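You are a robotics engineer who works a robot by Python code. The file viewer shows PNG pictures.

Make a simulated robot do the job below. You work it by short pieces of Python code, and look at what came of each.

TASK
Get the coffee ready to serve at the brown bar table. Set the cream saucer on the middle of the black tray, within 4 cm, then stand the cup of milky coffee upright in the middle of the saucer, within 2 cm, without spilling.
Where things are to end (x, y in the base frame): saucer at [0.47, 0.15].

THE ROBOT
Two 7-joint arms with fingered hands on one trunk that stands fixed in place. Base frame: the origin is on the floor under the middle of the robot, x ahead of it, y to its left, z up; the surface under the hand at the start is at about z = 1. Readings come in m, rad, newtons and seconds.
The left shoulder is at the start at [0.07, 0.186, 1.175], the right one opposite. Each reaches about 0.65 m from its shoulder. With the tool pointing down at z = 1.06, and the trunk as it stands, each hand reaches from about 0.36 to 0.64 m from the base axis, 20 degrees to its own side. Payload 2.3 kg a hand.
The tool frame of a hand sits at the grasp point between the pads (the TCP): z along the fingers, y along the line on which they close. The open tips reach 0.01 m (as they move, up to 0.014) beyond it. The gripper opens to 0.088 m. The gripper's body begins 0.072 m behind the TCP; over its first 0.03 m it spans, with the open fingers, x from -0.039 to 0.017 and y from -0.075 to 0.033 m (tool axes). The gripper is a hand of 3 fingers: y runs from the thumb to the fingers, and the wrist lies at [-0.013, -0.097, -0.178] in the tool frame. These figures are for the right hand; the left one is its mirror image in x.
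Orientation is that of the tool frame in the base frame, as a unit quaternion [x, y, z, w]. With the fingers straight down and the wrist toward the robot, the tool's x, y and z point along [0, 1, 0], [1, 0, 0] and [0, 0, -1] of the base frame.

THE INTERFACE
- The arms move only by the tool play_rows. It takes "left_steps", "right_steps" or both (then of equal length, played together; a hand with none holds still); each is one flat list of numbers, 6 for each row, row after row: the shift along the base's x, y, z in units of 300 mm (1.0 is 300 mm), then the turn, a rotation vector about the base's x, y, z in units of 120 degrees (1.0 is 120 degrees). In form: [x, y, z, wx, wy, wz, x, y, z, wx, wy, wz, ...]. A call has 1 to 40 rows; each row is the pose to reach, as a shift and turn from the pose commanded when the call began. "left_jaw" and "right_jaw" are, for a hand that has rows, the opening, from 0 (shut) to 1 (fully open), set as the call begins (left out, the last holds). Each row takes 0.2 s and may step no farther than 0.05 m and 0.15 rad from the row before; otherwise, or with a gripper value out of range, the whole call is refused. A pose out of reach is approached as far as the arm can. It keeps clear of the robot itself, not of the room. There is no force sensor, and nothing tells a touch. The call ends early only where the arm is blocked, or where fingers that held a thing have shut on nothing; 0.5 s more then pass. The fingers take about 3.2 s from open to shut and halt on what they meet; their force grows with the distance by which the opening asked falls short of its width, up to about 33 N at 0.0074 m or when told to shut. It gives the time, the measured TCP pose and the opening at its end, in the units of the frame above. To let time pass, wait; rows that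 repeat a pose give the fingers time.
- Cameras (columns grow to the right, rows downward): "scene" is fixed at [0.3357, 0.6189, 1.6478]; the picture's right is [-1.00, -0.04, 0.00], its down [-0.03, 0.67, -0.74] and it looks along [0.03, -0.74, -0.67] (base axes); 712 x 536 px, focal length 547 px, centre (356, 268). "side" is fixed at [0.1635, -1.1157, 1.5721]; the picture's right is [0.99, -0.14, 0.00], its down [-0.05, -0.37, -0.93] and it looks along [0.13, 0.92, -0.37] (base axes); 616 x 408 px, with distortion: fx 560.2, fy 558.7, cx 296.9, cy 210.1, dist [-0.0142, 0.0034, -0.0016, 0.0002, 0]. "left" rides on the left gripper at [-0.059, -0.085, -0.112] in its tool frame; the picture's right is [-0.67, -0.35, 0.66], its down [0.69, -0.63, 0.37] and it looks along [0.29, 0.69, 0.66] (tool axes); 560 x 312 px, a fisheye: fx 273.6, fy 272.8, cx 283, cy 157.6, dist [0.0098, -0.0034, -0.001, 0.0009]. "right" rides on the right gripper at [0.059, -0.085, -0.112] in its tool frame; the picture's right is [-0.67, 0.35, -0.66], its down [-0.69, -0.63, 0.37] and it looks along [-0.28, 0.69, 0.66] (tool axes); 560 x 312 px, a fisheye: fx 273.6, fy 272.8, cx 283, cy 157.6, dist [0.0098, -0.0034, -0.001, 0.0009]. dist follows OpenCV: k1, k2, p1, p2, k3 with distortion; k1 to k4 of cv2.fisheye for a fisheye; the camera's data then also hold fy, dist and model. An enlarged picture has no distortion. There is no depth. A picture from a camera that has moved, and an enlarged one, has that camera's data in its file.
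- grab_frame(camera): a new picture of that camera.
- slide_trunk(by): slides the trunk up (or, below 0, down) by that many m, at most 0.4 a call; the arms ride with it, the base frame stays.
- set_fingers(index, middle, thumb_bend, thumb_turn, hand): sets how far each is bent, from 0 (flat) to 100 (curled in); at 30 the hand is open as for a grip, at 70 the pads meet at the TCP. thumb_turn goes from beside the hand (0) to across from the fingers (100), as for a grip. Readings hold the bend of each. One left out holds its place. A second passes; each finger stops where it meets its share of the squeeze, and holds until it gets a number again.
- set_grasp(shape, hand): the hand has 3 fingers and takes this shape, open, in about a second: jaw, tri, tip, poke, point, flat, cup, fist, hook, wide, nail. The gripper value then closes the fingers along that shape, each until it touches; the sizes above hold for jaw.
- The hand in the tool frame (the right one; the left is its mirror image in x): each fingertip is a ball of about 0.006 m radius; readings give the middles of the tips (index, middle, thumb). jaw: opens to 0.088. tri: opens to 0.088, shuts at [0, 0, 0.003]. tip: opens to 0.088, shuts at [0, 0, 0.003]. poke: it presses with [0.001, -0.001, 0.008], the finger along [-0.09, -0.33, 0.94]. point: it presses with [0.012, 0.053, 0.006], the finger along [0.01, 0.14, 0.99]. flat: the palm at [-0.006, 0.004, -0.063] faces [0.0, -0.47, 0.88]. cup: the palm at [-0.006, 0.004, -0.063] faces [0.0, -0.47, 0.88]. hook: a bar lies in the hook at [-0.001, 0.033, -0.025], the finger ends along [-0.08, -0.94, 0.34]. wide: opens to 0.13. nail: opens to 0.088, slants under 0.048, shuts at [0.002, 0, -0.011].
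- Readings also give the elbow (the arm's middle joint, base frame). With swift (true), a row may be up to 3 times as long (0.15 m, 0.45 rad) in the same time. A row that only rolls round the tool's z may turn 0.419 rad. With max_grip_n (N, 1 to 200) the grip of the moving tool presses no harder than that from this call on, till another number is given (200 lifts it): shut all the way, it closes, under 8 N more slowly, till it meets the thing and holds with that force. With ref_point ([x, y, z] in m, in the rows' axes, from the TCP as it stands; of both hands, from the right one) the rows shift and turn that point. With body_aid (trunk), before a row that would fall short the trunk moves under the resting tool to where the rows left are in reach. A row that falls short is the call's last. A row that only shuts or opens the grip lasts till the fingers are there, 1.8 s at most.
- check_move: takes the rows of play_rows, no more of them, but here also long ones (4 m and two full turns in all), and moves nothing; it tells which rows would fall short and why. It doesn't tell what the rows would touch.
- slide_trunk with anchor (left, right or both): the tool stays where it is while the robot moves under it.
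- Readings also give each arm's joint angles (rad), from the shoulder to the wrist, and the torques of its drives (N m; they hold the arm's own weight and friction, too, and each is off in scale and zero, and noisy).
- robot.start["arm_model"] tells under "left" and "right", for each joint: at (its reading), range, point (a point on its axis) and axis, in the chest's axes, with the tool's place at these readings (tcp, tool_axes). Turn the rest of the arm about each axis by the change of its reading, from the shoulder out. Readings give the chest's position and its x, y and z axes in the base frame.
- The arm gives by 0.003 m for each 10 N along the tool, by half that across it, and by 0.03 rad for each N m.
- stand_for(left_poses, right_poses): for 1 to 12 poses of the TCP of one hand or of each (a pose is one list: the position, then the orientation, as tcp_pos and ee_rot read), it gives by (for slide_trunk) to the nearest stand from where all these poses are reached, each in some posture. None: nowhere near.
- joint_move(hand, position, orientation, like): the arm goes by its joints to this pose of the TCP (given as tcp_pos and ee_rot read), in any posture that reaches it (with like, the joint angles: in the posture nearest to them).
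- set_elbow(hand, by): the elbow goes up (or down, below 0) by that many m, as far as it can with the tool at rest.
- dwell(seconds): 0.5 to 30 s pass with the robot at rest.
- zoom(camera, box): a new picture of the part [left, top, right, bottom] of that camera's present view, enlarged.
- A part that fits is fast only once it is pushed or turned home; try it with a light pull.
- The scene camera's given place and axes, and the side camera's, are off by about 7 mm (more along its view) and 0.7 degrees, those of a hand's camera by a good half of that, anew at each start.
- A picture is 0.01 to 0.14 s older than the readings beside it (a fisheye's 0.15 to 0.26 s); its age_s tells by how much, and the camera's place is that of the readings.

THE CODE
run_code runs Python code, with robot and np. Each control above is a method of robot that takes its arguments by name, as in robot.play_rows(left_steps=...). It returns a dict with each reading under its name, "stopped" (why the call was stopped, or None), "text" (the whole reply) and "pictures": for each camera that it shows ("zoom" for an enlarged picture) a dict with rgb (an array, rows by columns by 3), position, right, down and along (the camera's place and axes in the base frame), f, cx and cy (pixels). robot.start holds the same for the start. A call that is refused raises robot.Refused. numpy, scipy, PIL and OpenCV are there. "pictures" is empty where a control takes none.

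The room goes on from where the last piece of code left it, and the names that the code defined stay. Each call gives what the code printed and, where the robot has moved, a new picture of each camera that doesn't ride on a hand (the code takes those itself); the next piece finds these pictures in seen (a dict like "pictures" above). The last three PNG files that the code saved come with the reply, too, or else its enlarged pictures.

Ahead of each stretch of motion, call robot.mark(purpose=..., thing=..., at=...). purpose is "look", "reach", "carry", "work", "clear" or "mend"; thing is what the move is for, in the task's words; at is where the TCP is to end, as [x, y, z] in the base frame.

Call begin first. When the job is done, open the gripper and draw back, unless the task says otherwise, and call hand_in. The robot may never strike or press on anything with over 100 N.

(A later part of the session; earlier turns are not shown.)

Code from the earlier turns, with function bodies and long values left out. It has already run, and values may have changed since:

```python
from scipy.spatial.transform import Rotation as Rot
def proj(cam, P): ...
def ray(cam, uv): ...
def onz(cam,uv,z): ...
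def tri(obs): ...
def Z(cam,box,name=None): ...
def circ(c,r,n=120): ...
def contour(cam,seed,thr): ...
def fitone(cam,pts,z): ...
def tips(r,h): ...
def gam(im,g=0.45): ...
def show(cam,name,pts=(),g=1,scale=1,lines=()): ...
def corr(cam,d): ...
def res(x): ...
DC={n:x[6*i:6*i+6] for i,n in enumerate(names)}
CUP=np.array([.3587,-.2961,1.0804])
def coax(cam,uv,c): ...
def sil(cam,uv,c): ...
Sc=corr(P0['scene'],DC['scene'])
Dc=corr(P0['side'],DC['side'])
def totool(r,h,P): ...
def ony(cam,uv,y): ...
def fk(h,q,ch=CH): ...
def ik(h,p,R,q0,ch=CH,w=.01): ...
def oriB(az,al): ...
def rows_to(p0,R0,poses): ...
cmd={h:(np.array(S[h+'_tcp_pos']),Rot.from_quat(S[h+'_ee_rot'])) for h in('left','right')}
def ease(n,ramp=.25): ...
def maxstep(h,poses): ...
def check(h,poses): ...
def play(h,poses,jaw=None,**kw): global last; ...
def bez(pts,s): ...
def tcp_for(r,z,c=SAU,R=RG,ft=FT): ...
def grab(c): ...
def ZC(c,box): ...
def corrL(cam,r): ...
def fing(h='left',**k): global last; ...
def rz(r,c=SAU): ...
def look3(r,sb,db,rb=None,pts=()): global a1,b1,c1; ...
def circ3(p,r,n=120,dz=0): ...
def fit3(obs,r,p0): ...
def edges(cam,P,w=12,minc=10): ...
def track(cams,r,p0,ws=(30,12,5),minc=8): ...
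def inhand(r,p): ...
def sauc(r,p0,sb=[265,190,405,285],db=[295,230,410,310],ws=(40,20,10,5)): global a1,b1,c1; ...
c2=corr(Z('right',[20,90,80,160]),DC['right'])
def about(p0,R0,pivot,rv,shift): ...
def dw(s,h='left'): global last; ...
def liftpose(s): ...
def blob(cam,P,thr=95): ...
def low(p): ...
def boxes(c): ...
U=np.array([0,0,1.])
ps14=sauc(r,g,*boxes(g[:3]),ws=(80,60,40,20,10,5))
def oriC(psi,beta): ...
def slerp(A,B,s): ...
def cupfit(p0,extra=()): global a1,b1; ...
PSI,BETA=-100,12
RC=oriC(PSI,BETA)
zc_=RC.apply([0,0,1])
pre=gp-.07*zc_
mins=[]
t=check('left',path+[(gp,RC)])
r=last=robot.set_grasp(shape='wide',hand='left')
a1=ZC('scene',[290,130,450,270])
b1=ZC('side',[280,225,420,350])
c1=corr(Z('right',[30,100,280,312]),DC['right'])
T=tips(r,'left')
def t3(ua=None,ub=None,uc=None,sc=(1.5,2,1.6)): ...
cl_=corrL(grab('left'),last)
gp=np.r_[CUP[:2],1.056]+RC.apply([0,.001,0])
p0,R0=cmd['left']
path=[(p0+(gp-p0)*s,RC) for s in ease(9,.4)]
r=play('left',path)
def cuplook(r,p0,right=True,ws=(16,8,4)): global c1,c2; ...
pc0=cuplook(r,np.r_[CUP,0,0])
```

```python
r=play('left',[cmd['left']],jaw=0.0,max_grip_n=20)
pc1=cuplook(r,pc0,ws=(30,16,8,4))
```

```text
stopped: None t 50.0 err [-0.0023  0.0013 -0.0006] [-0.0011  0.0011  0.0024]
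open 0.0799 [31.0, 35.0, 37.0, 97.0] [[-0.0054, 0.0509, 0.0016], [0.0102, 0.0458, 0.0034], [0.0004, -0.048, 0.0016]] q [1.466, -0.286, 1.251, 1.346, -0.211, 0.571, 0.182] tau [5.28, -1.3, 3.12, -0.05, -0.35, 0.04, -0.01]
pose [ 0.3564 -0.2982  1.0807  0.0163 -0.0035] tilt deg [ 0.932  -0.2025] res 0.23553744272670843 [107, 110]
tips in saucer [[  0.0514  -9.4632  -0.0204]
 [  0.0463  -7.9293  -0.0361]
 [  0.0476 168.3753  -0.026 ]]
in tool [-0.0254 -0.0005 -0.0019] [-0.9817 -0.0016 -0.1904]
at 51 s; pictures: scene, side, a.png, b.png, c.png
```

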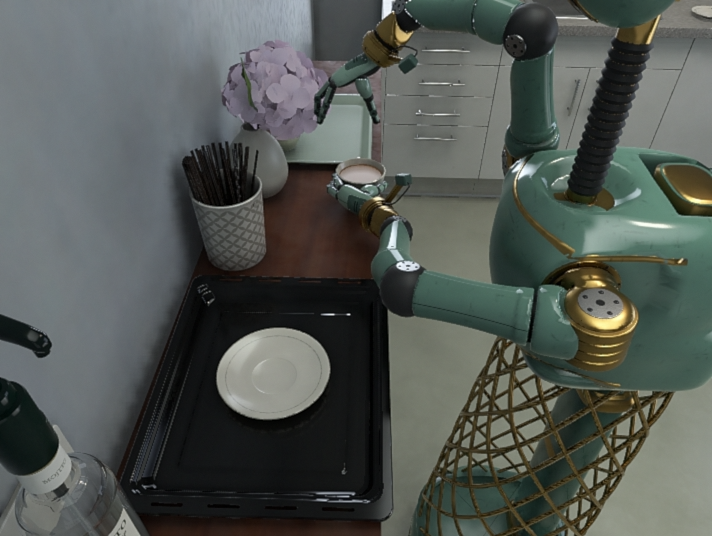

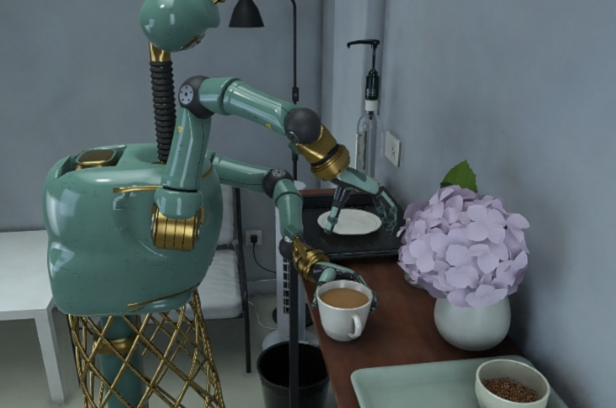

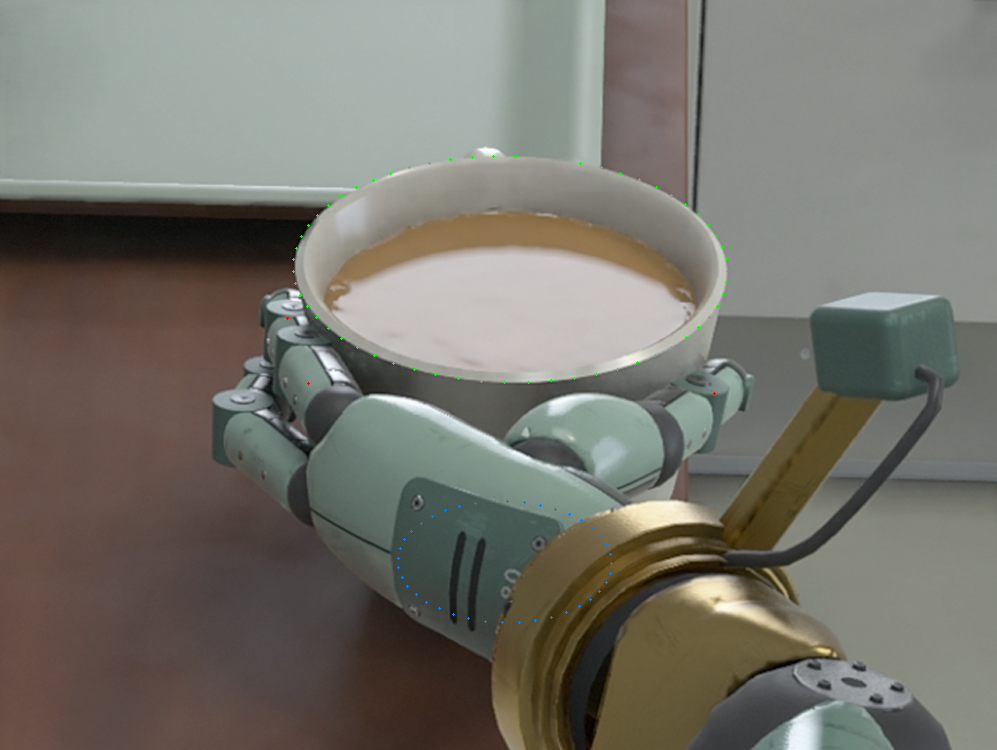

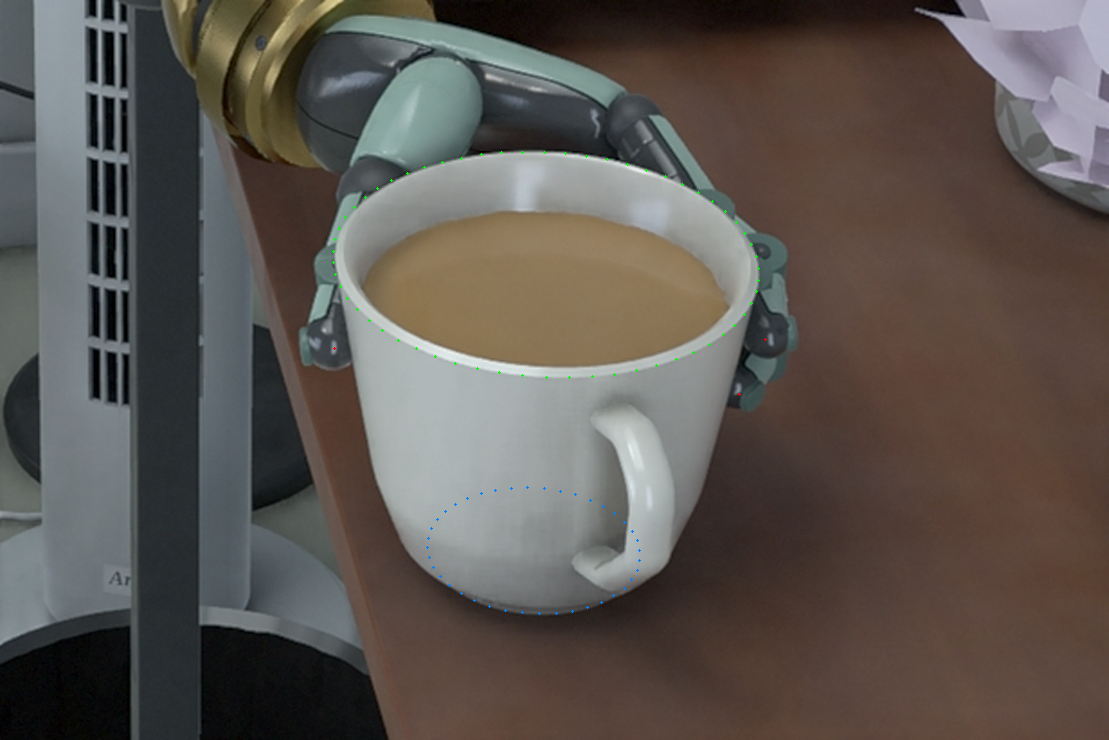

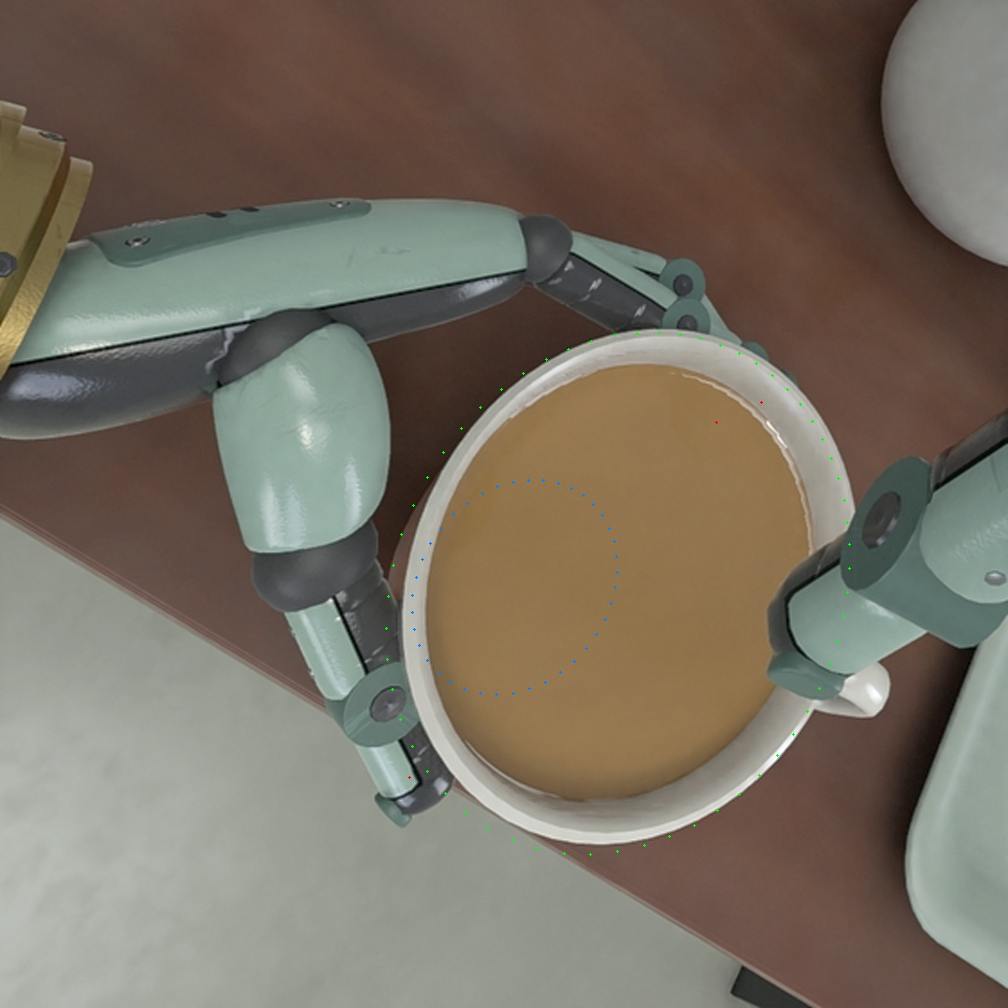

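```python
p0,R0=cmd['left']
robot.mark(purpose='carry',thing='cup of milky coffee',at=[0.470,0.146,1.066])
r=play('left',[(p0+np.array([0,0,.005])*s,R0) for s in ease(3,.4)])
pc2=cuplook(r,pc1+[0,0,.004,0.01,0],ws=(40,24,12,6,4))
```

```text
stopped: None t 51.8 err [-0.0017  0.0016 -0.0002] [ 0.0007 -0.0015  0.0062]
open 0.0798 [29.0, 35.0, 38.0, 99.0] [[-0.0048, 0.0511, 0.0019], [0.0102, 0.0458, 0.0034], [0.0029, -0.049, 0.0008]] q [1.489, -0.279, 1.255, 1.368, -0.188, 0.581, 0.176] tau [6.75, -0.83, 4.85, -0.32, -0.65, 0.35, 0.11]
pose [ 0.3562 -0.2997  1.0834  0.0655 -0.0321] tilt deg [ 3.7549 -1.8364] res 0.2533098123382534 [109, 114]
tips in saucer [[  0.0516  -8.5034  -0.0194]
 [  0.0461  -7.5977  -0.0343]
 [  0.0487 166.5199  -0.0249]]
in tool [-0.0232 -0.0009  0.0004] [-0.99   -0.0192 -0.1399]
at 53 s; pictures: scene, side, a.png, b.png, c.png
```

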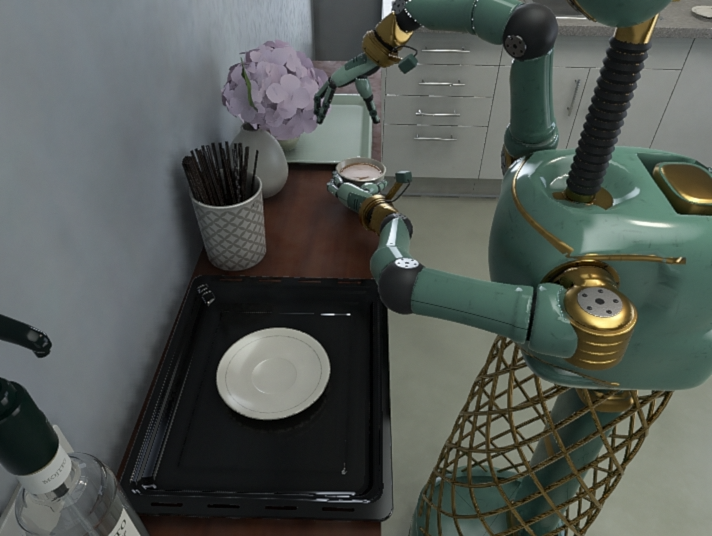

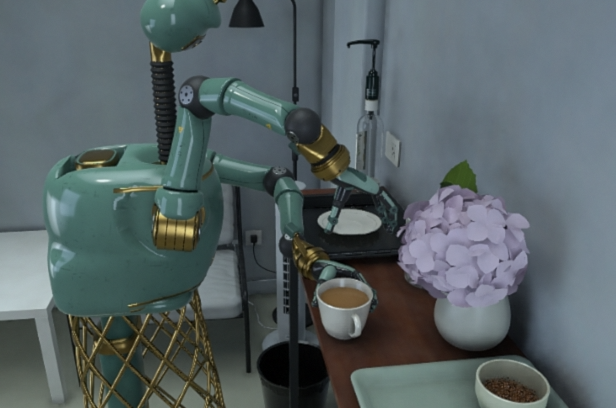

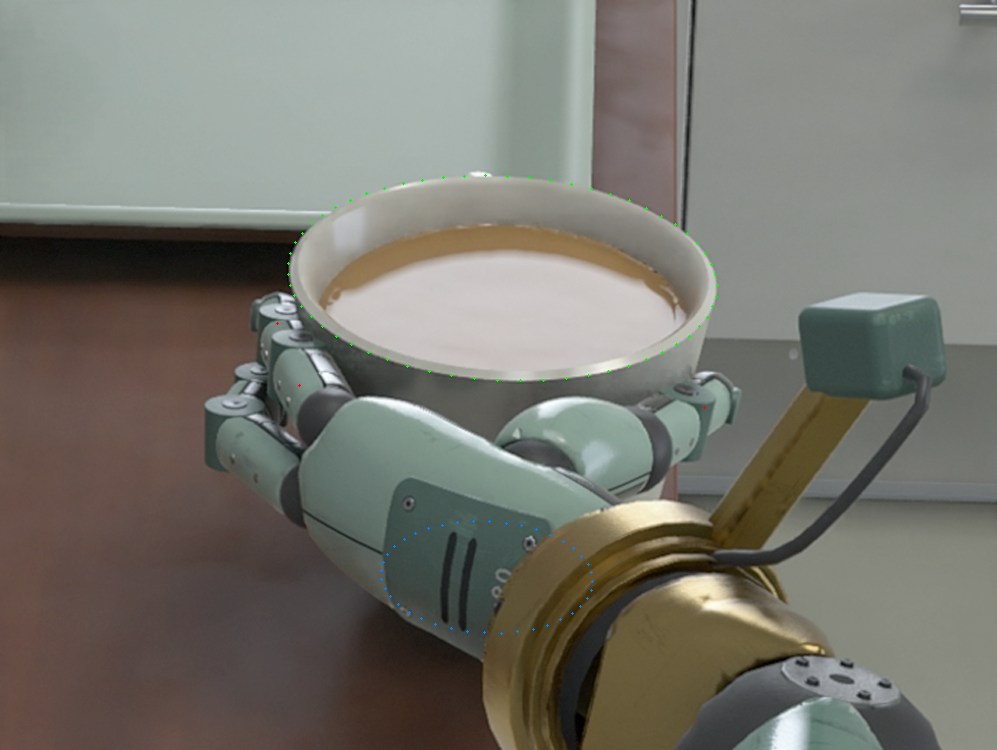

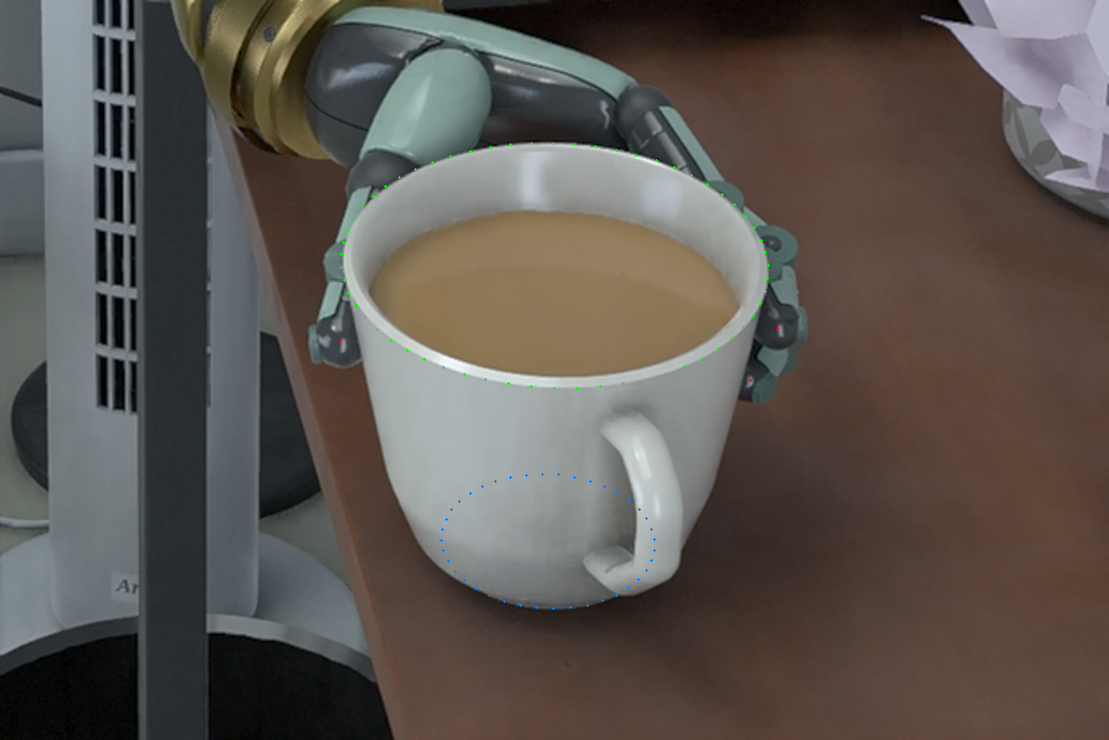

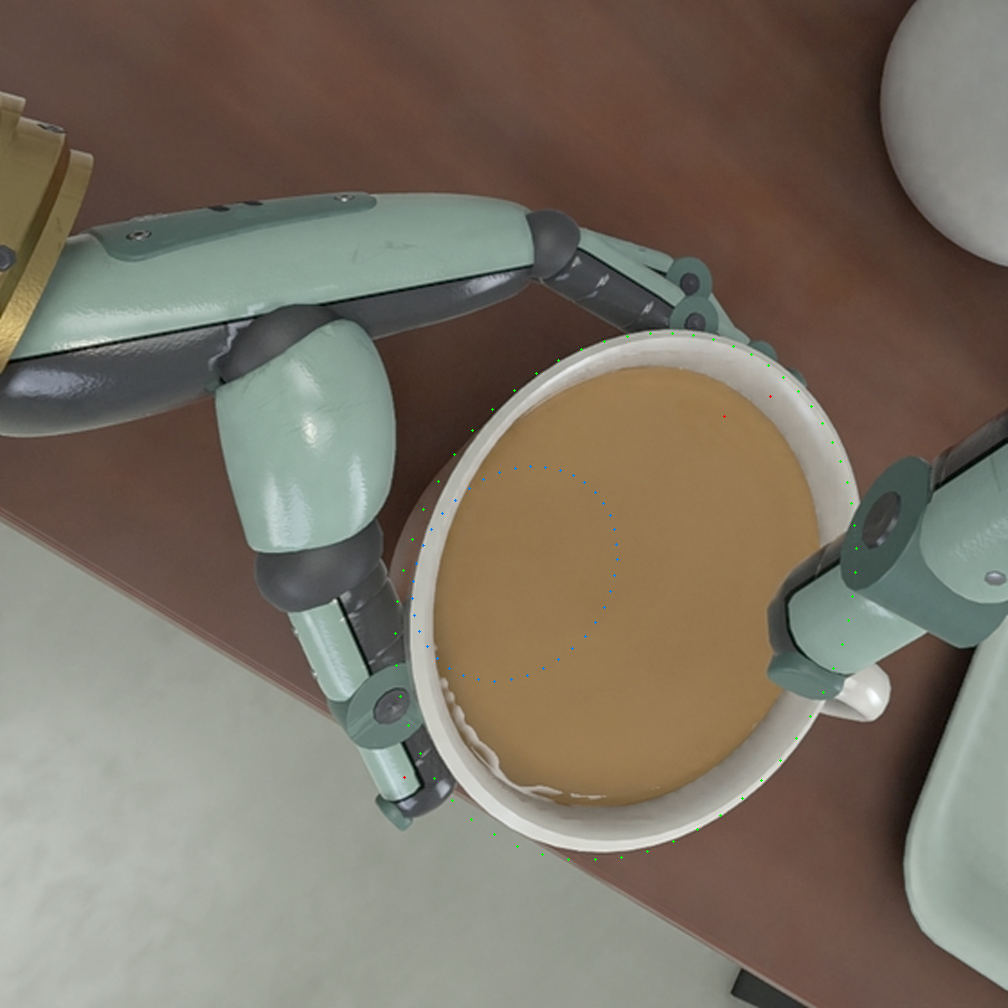

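```python
import time
def cupm(p0):
    cupfit(np.array(p0)); return track([a1,b1],.0484,p0,ws=(24,12,6,4),minc=4)
pc3=cupm(pc2)
time.sleep(1.0)
pc4=cupm(pc3)
```

```text
pose [ 0.3564 -0.2996  1.0841  0.0516 -0.0087] tilt deg [ 2.9553 -0.4989] res 0.2675634353698834 [108, 113]
pose [ 0.3564 -0.2996  1.0841  0.0516 -0.0087] tilt deg [ 2.9578 -0.4975] res 0.26536034437736017 [106, 113]
at 54 s; pictures: 175_zoom.png, 176_zoom.png, 177_zoom.png
```

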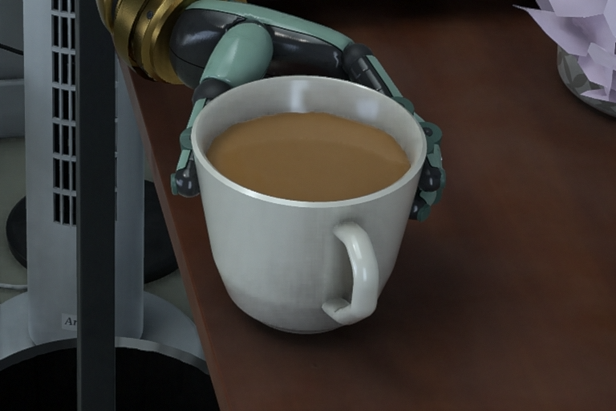

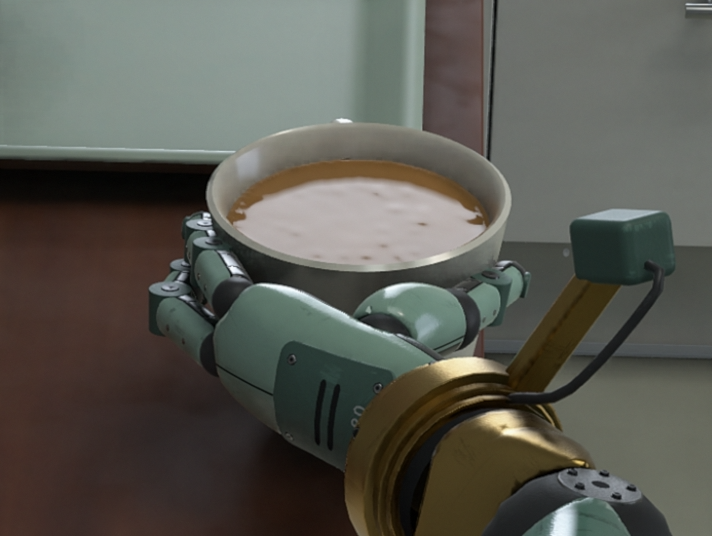

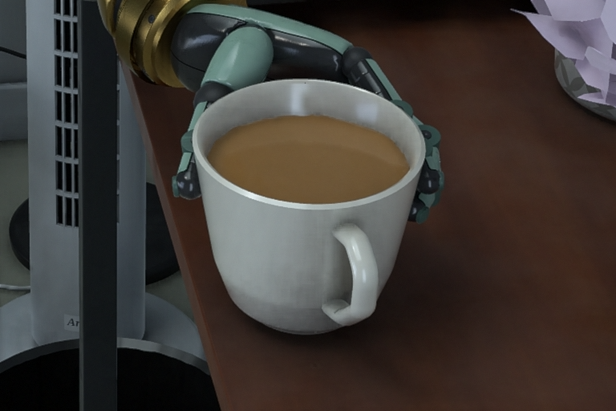

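```python
p0,R0=cmd['left']
path=[about(p0,R0,p0,-np.r_[pc4[3:],0]*s,np.array([.003,.012*s,.036])*s) for s in ease(9,.45)]
r=play('left',path)
pc5=cuplook(r,np.r_[pc4[:3]+[.003,.0133,.036],0,0],ws=(40,24,12,6,4))
pc6=cupm(pc5)
```

```text
stopped: None t 55.6 err [-0.0005  0.0006 -0.0003] [ 0.0013 -0.0043  0.0034]
open 0.0803 [29.0, 35.0, 37.0, 98.0] [[-0.0037, 0.0509, 0.0015], [0.0097, 0.0454, 0.0044], [0.0017, -0.0491, 0.0007]] q [1.564, -0.211, 1.307, 1.466, -0.155, 0.592, 0.188] tau [6.57, -0.09, 5.08, -0.53, -0.75, 0.39, 0.14]
pose [ 0.3604 -0.2874  1.1199  0.0114 -0.0095] tilt deg [ 0.6536 -0.5465] res 0.2681589785626649 [83, 113]
tips in saucer [[  0.052   -8.0521  -0.0199]
 [  0.0464  -8.9731  -0.0336]
 [  0.0482 166.4259  -0.0249]]
in tool [-0.0235 -0.0011  0.0002] [-0.9893 -0.003  -0.1458]
pose [ 0.3605 -0.2874  1.1199  0.0113 -0.0079] tilt deg [ 0.6488 -0.4517] res 0.23964000239736633 [82, 114]
at 56 s; pictures: scene, side, a.png, b.png, c.png
```

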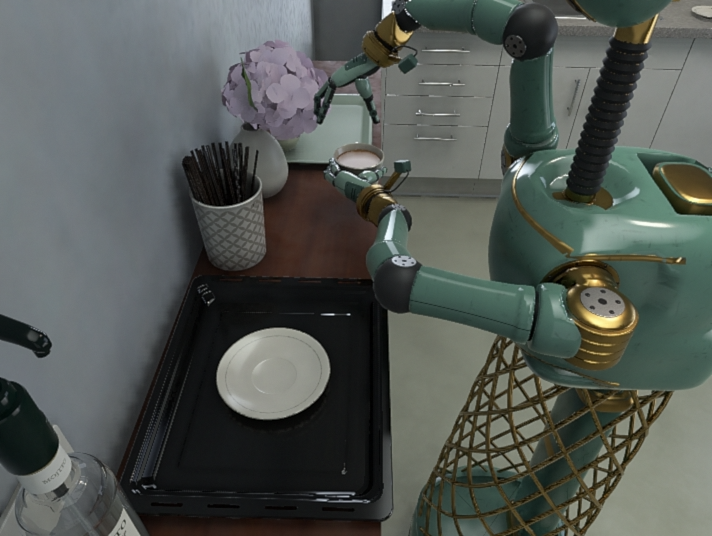

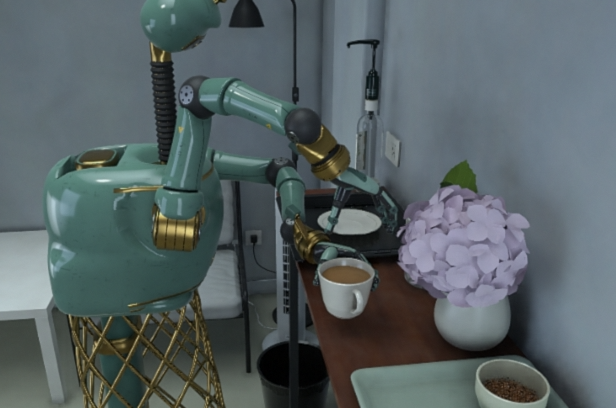

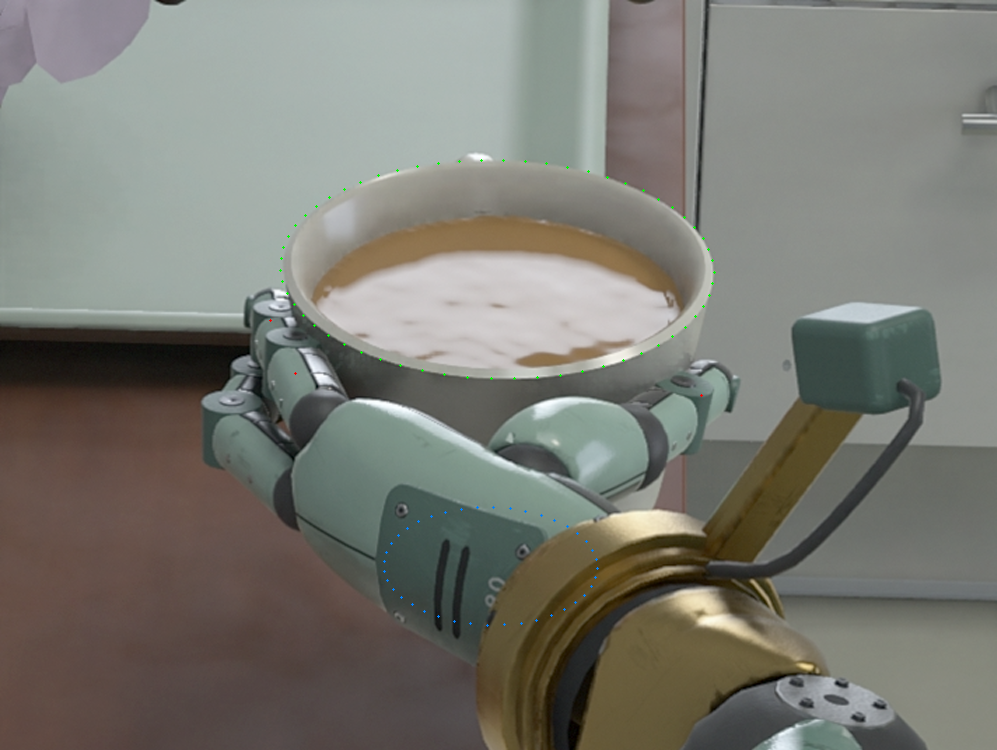

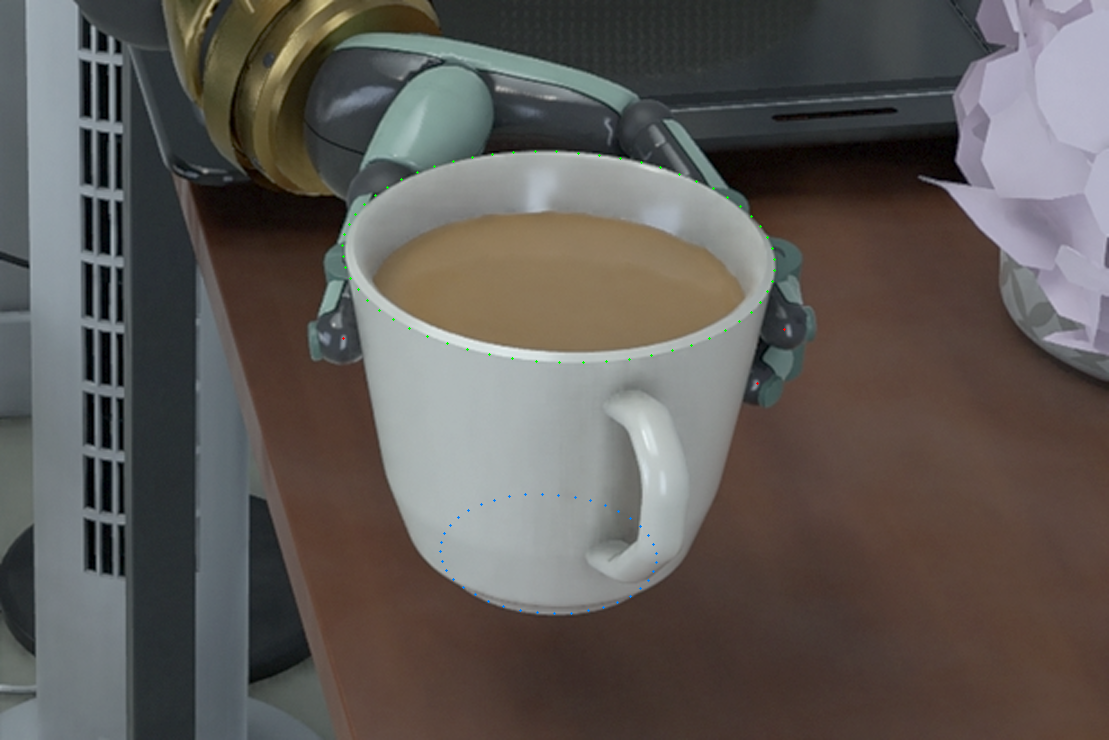

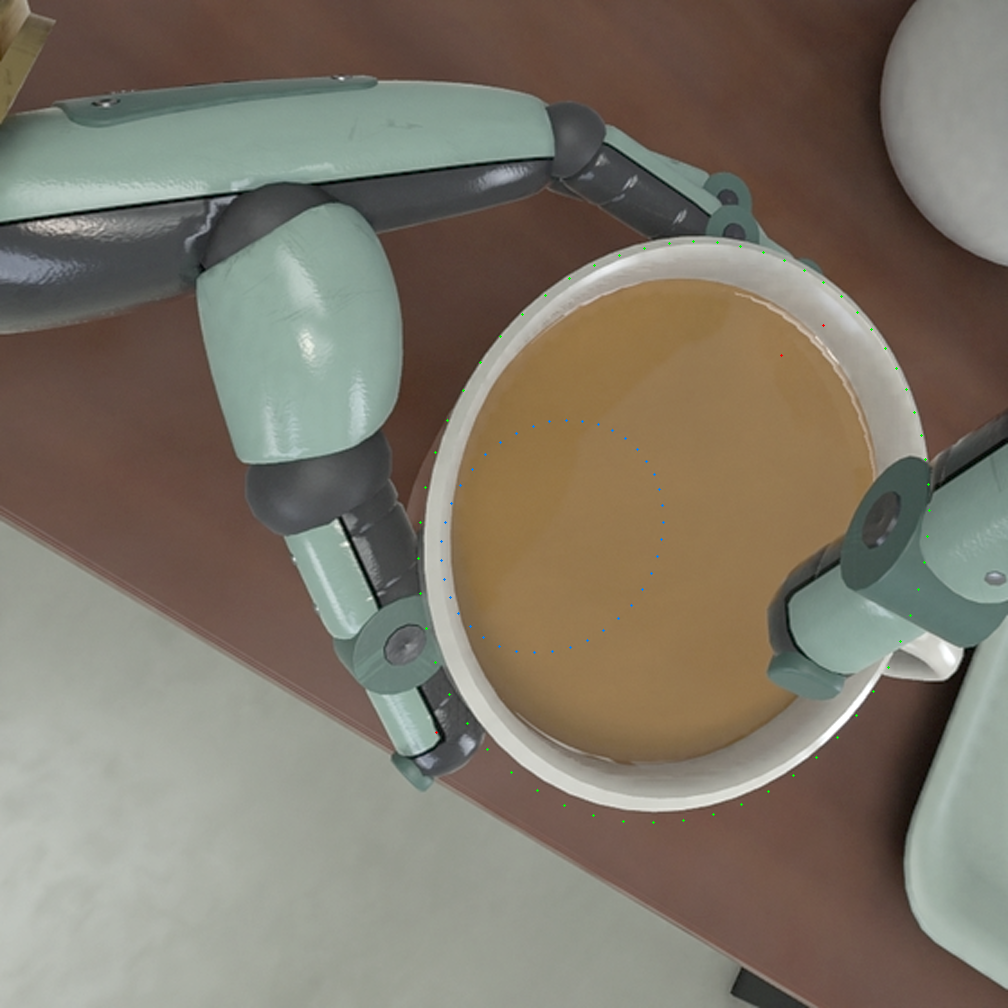

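```python
bx=boxes(ps14[:3]); a1=ZC('scene',bx[0]); b1=ZC('side',bx[1]); PS=track([a1,b1],.0795,ps14,ws=(12,6,4))
p0,R0=cmd['left']; d=np.r_[PS[:2]-pc6[:2],0]; N=32
def sm(t): t=np.clip(t,0,1); return t*t*(3-2*t)
path=[]
for i,s in enumerate(ease(N,.42)):
    t=(i+1)/N
    path.append(about(p0,R0,p0,-np.r_[pc6[3:],0]*s,d*s+np.array([0,0,.004*sm(t/.3)-.023*sm((t-.7)/.3)])))
for P,R in path[18::2]: print(np.linalg.norm((P-p0-d)[:2]).round(3),round(pc6[2]-.0803+P[2]-p0[2],4))
t=check('left',path); print(maxstep('left',path),t); assert 'every row' in t
robot.mark(purpose='carry',thing='cup of milky coffee',at=[float(v) for v in path[-1][0]-[0,0,.012]])
r=play('left',path)
pc7=cuplook(r,np.r_[PS[:2],pc6[2]-.019,0,0],right=False,ws=(40,24,12,6,4))
```

```text
pose [ 0.4678  0.1438  1.0228  0.0044 -0.0046] tilt deg [ 0.2517 -0.263 ] res 0.4703954682783967 [120, 105]
0.156 1.0436
0.113 1.0436
0.074 1.0433
0.042 1.0395
0.019 1.0328
0.005 1.0259
0.0 1.0213
(np.float64(0.022129543828315654), 0.0006872130645655456) every row is in reach
left fingertips at the last pose, as now bent (base frame): [[0.518, 0.136, 1.081], [0.512, 0.138, 1.067], [0.42, 0.155, 1.077]]
stopped: None t 63.9 err [-0.0008  0.001  -0.0002] [-0.0056 -0.0018  0.0072]
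open 0.0811 [29.0, 35.0, 37.0, 98.0] [[-0.005, 0.0507, 0.0022], [0.01, 0.0441, 0.0038], [0.0017, -0.0491, 0.0007]] q [1.11, 1.063, 1.894, 1.368, -0.232, -0.801, -0.155] tau [6.84, 1.05, 4.63, 1.3, 1.21, -0.04, 0.13]
pose [ 0.4671  0.1435  1.1     0.0139 -0.007 ] tilt deg [ 0.7959 -0.4038] res 0.1504512969861518 [117, 64]
tips in saucer [[  0.052   -7.8984  -0.0179]
 [  0.0453  -7.3005  -0.033 ]
 [  0.048  165.8038  -0.0237]]
in tool [-0.0226 -0.0014  0.0015] [-0.9922 -0.0073 -0.1241]
at 65 s; pictures: scene, side, a.png, b.png, c.png
```

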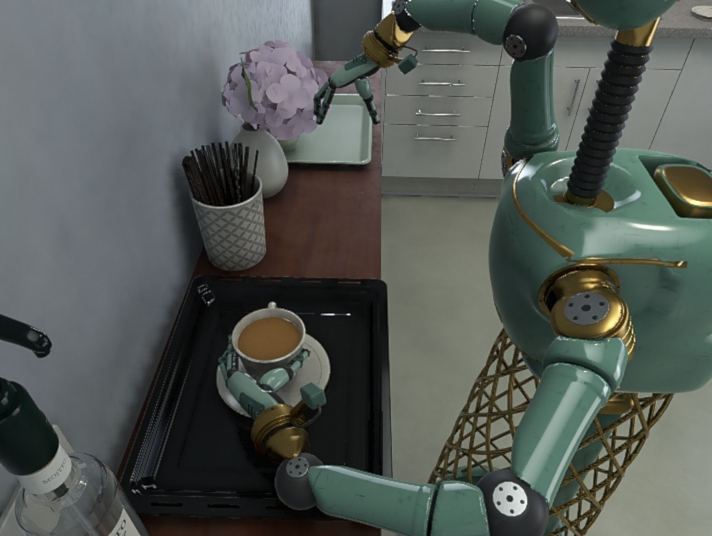

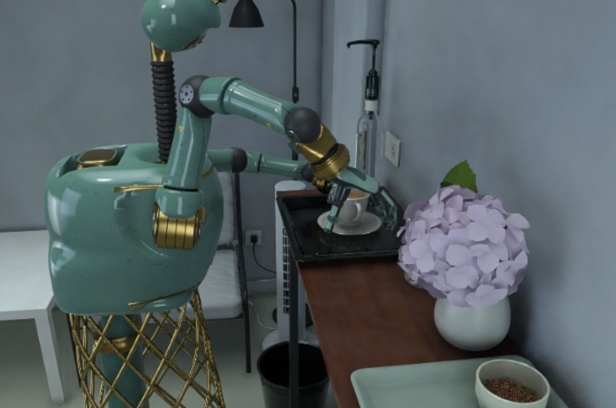

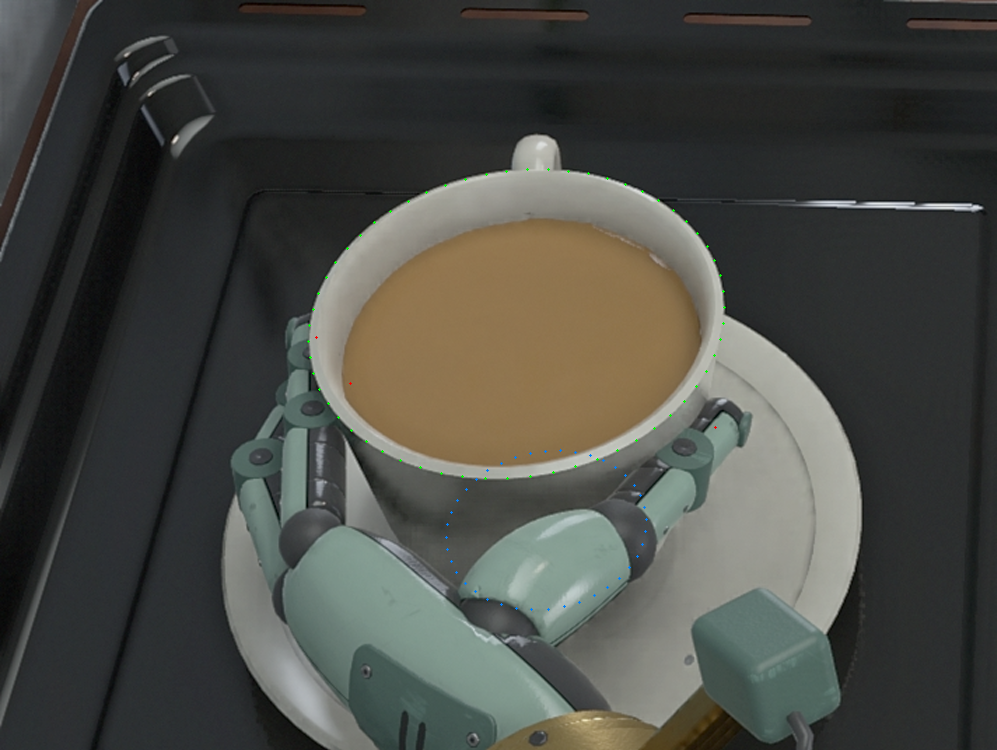

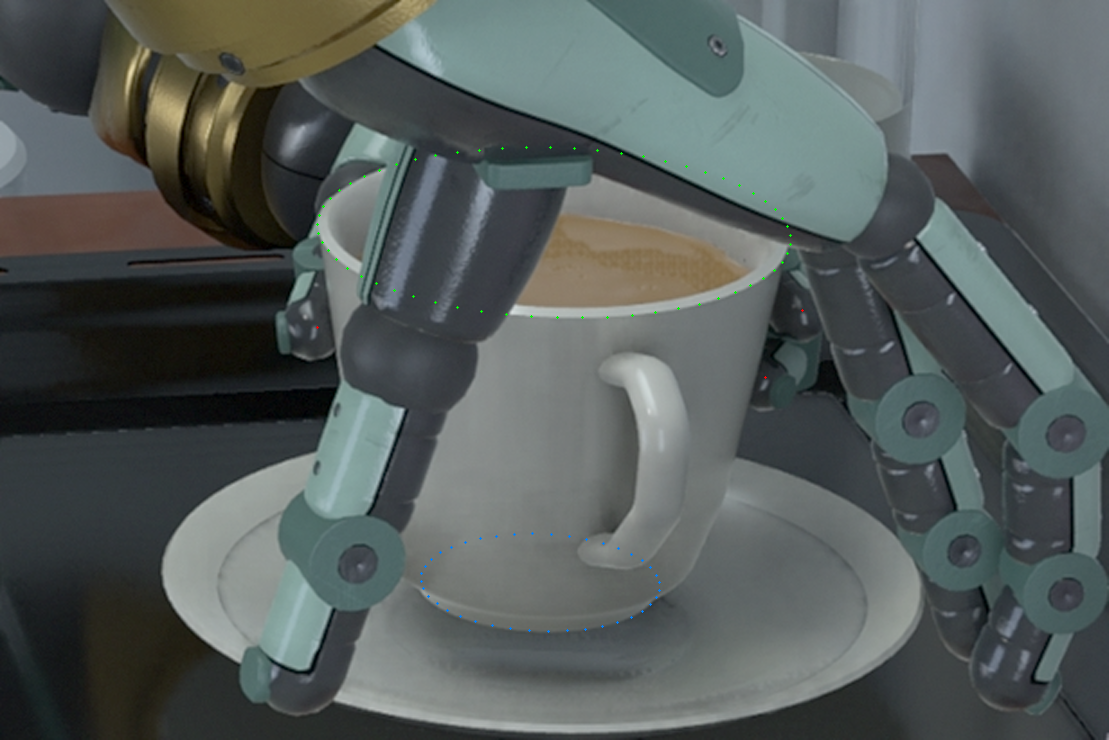

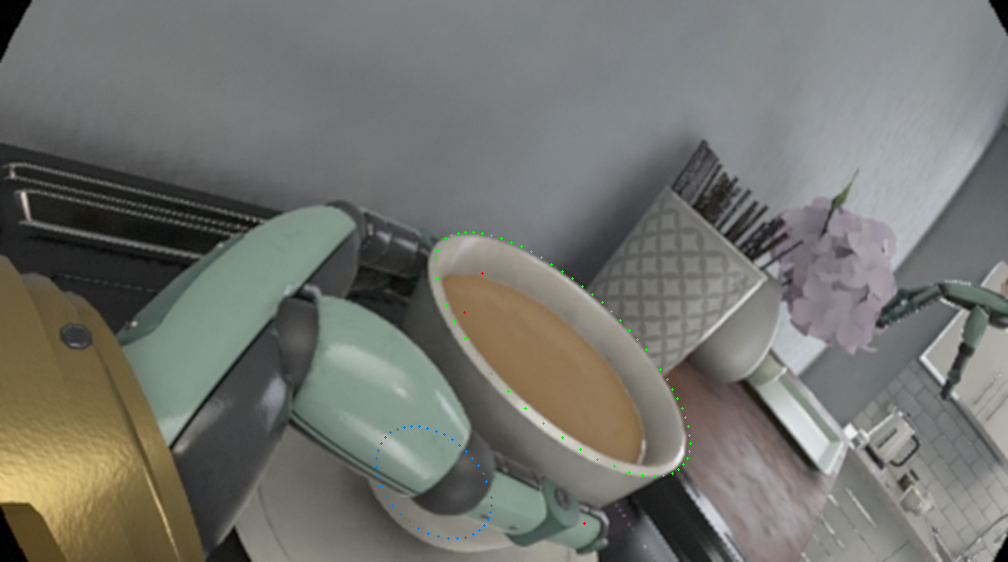

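```python
p0,R0=cmd['left']
r=play('left',[(p0+np.array([.0003,-.0005,-.013])*s,R0) for s in (.08,.3,.58,.8,.93,1.0)])
pc8=cuplook(r,pc7-[0,0,.012,0,0],right=False,ws=(40,24,12,6,4))
print(pc8[2]-pc7[2])
```

```text
stopped: None t 66.1 err [-0.0025  0.0011  0.0006] [-0.0066 -0.0026  0.0061]
open 0.081 [28.0, 35.0, 37.0, 98.0] [[-0.0038, 0.0511, 0.0015], [0.01, 0.0441, 0.0038], [0.0017, -0.0493, 0.0003]] q [1.079, 1.044, 1.895, 1.347, -0.216, -0.803, -0.201] tau [6.55, 1.07, 3.31, 0.69, 0.64, -0.22, 0.13]
pose [ 0.4667  0.1426  1.089   0.0029 -0.0037] tilt deg [ 0.1686 -0.2131] res 0.22160646336411216 [118, 89]
tips in saucer [[  0.0514  -6.4153  -0.0201]
 [  0.0443  -6.4442  -0.034 ]
 [  0.0494 164.7286  -0.0249]]
in tool [-0.0238 -0.0003  0.0017] [-0.9909 -0.0048 -0.1345]
-0.01101188720792301
at 67 s; pictures: scene, side, a.png, b.png, c.png
```

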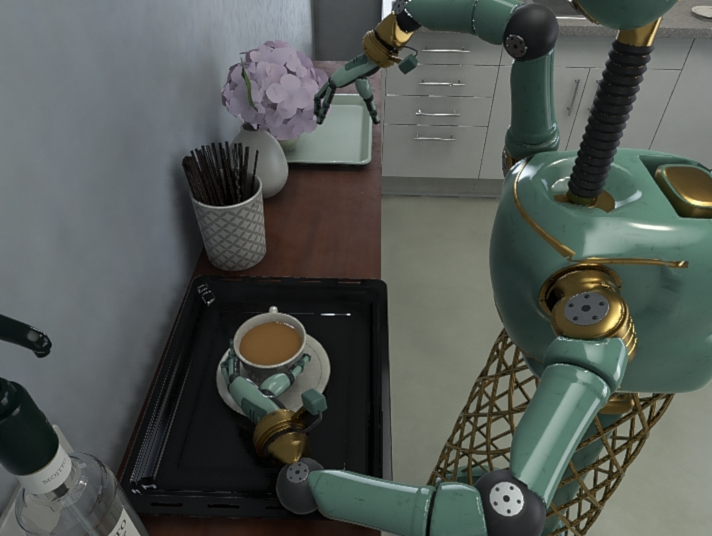

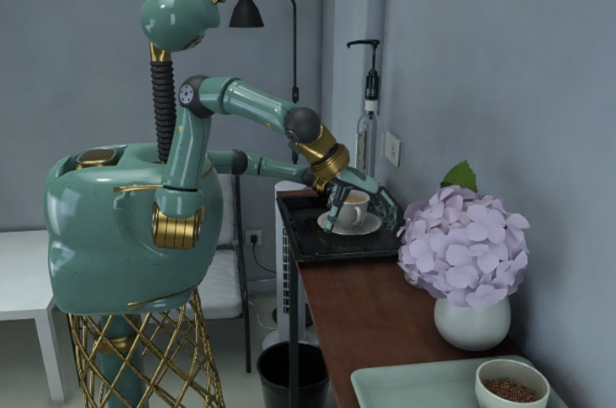

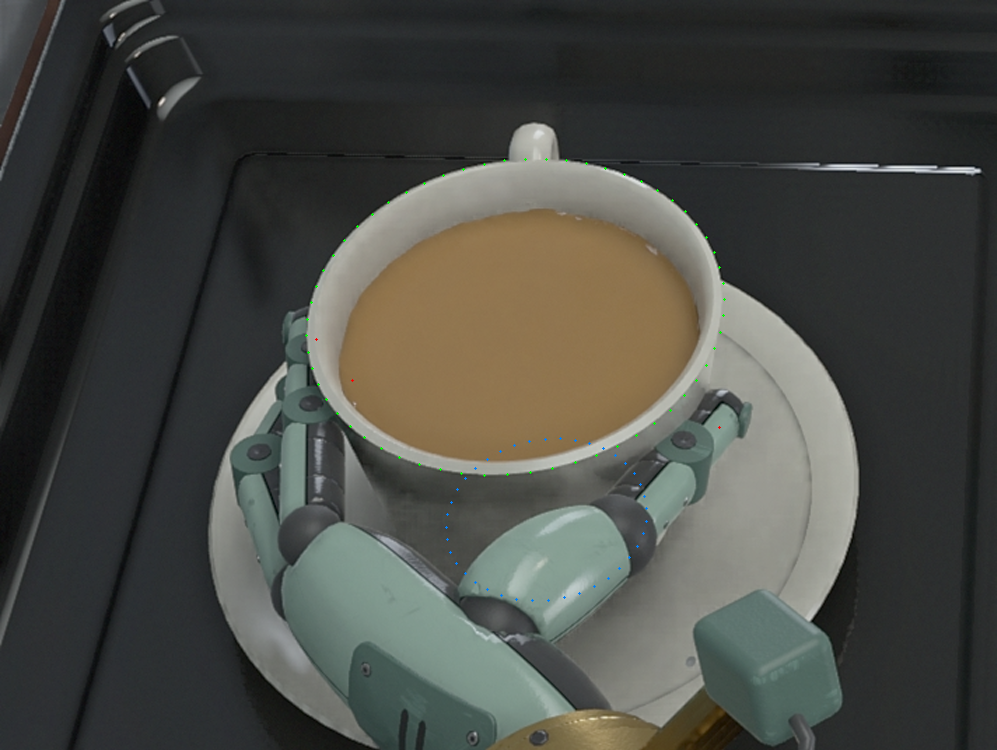

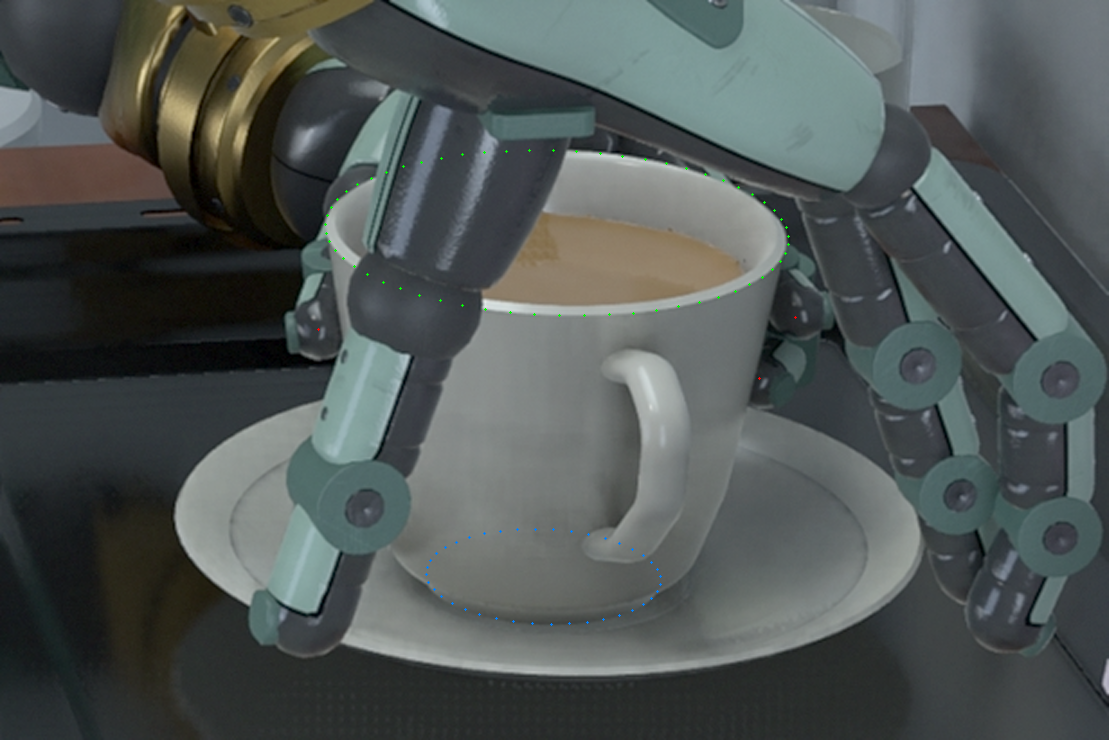

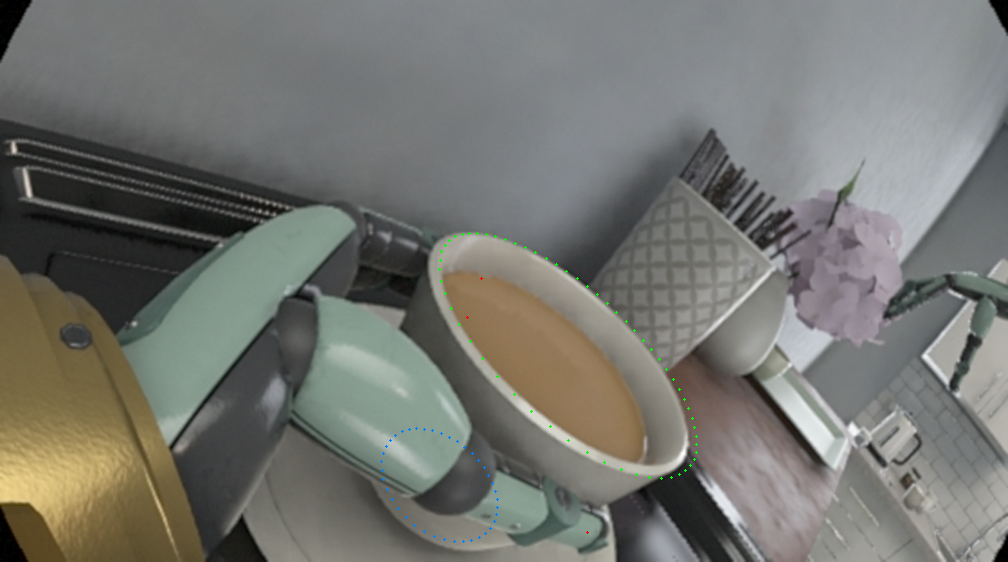

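```python
bot=tri([(Sc,[45,475]),(Dc,[372,105])]); print('bottle neck',bot)
p0,R0=cmd['left']; b=-R0.apply([0,0,1]); b[2]=0; b/=np.linalg.norm(b)
path=[(bez([p0,p0+.06*b+.008*U,p0+.085*b+.02*U,p0+.085*b+np.array([-.04,0,.11])],s),Rot.from_rotvec([0,0,np.radians(12)*sm((s-.4)/.6)])*R0) for s in ease(12,.35)]
dmin=min(np.linalg.norm((P+Q.apply(np.array([[0,.08,-.02],[.013,-.097,-.178],[0,.03,-.07]])))[:,:2]-bot[0][:2],axis=1).min() for P,Q in path)
t=check('left',path); print(dmin,maxstep('left',path),t); assert 'every row' in t and dmin>.11
robot.mark(purpose='clear',thing='cup of milky coffee',at=[float(v) for v in path[-1][0]])
r=play('left',[cmd['left']],jaw=1.0)
assert r['left_opening']>.115
r=play('left',path)
pcf=cuplook(r,pc8,right=False,ws=(40,24,12,6,4))
bx=boxes(PS[:3]+[0,0,.02]); a2=ZC('scene',bx[0]); b2=ZC('side',bx[1]); psf=track([a2,b2],.0795,PS,ws=(12,6,4))
print('cup-saucer',np.linalg.norm(pcf[:2]-psf[:2]),'saucer-goal',np.linalg.norm(psf[:2]-[.47,.15]))
show(a2,'a',g=.7,scale=1.4); show(b2,'b',g=.7,scale=1.6)
```

```text
bottle neck (array([0.5841, 0.4228, 1.2534]), [np.float64(0.003343201218111051), np.float64(0.0033432012181110944)])
0.15418861669286354 (np.float64(0.023020560854378803), 0.06214455704187485) every row is in reach
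left fingertips at the last pose, as now bent (base frame): [[0.494, 0.231, 1.179], [0.487, 0.23, 1.164], [0.394, 0.228, 1.175]]
stopped: None t 68.4 err [-0.0019  0.0001 -0.0009] [-0.0063  0.0013  0.0064]
open 0.1299 [12.0, 16.0, 0.0, 100.0] [[-0.0052, 0.072, -0.0129], [0.0101, 0.0703, -0.0113], [0.001, -0.0703, -0.0128]] q [1.077, 1.038, 1.895, 1.337, -0.215, -0.808, -0.201] tau [5.02, 2.29, 3.28, 0.9, 0.47, -0.05, -0.05]
stopped: None t 71.1 err [-0.0021  0.0004 -0.0021] [ 0.0006 -0.0008 -0.0015]
open 0.1299 [13.0, 15.0, 0.0, 100.0] [[-0.0051, 0.0713, -0.0124], [0.0088, 0.0712, -0.0113], [0.0004, -0.0709, -0.0131]] q [1.367, 1.429, 1.868, 1.578, -0.3, -0.77, 0.175] tau [3.61, 0.95, 3.32, 0.02, 0.47, 0.08, -0.07]
pose [ 0.4665  0.1426  1.089   0.0021 -0.0035] tilt deg [ 0.1215 -0.2024] res 0.2952162507426181 [108, 91]
tips in saucer [[  0.1126  64.9296   0.09  ]
 [  0.1133  65.2314   0.0761]
 [  0.1366 133.7566   0.0858]]
in tool [0.0701 0.021  0.0998] [-0.9897 -0.0082 -0.1427]
pose [ 0.4676  0.1438  1.0227  0.0055 -0.0037] tilt deg [ 0.3139 -0.2093] res 0.27230850857292477 [55, 91]
cup-saucer 0.001627559756732078 saucer-goal 0.006615238289137392
at 71 s; pictures: scene, side, c.png, a.png, b.png
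```

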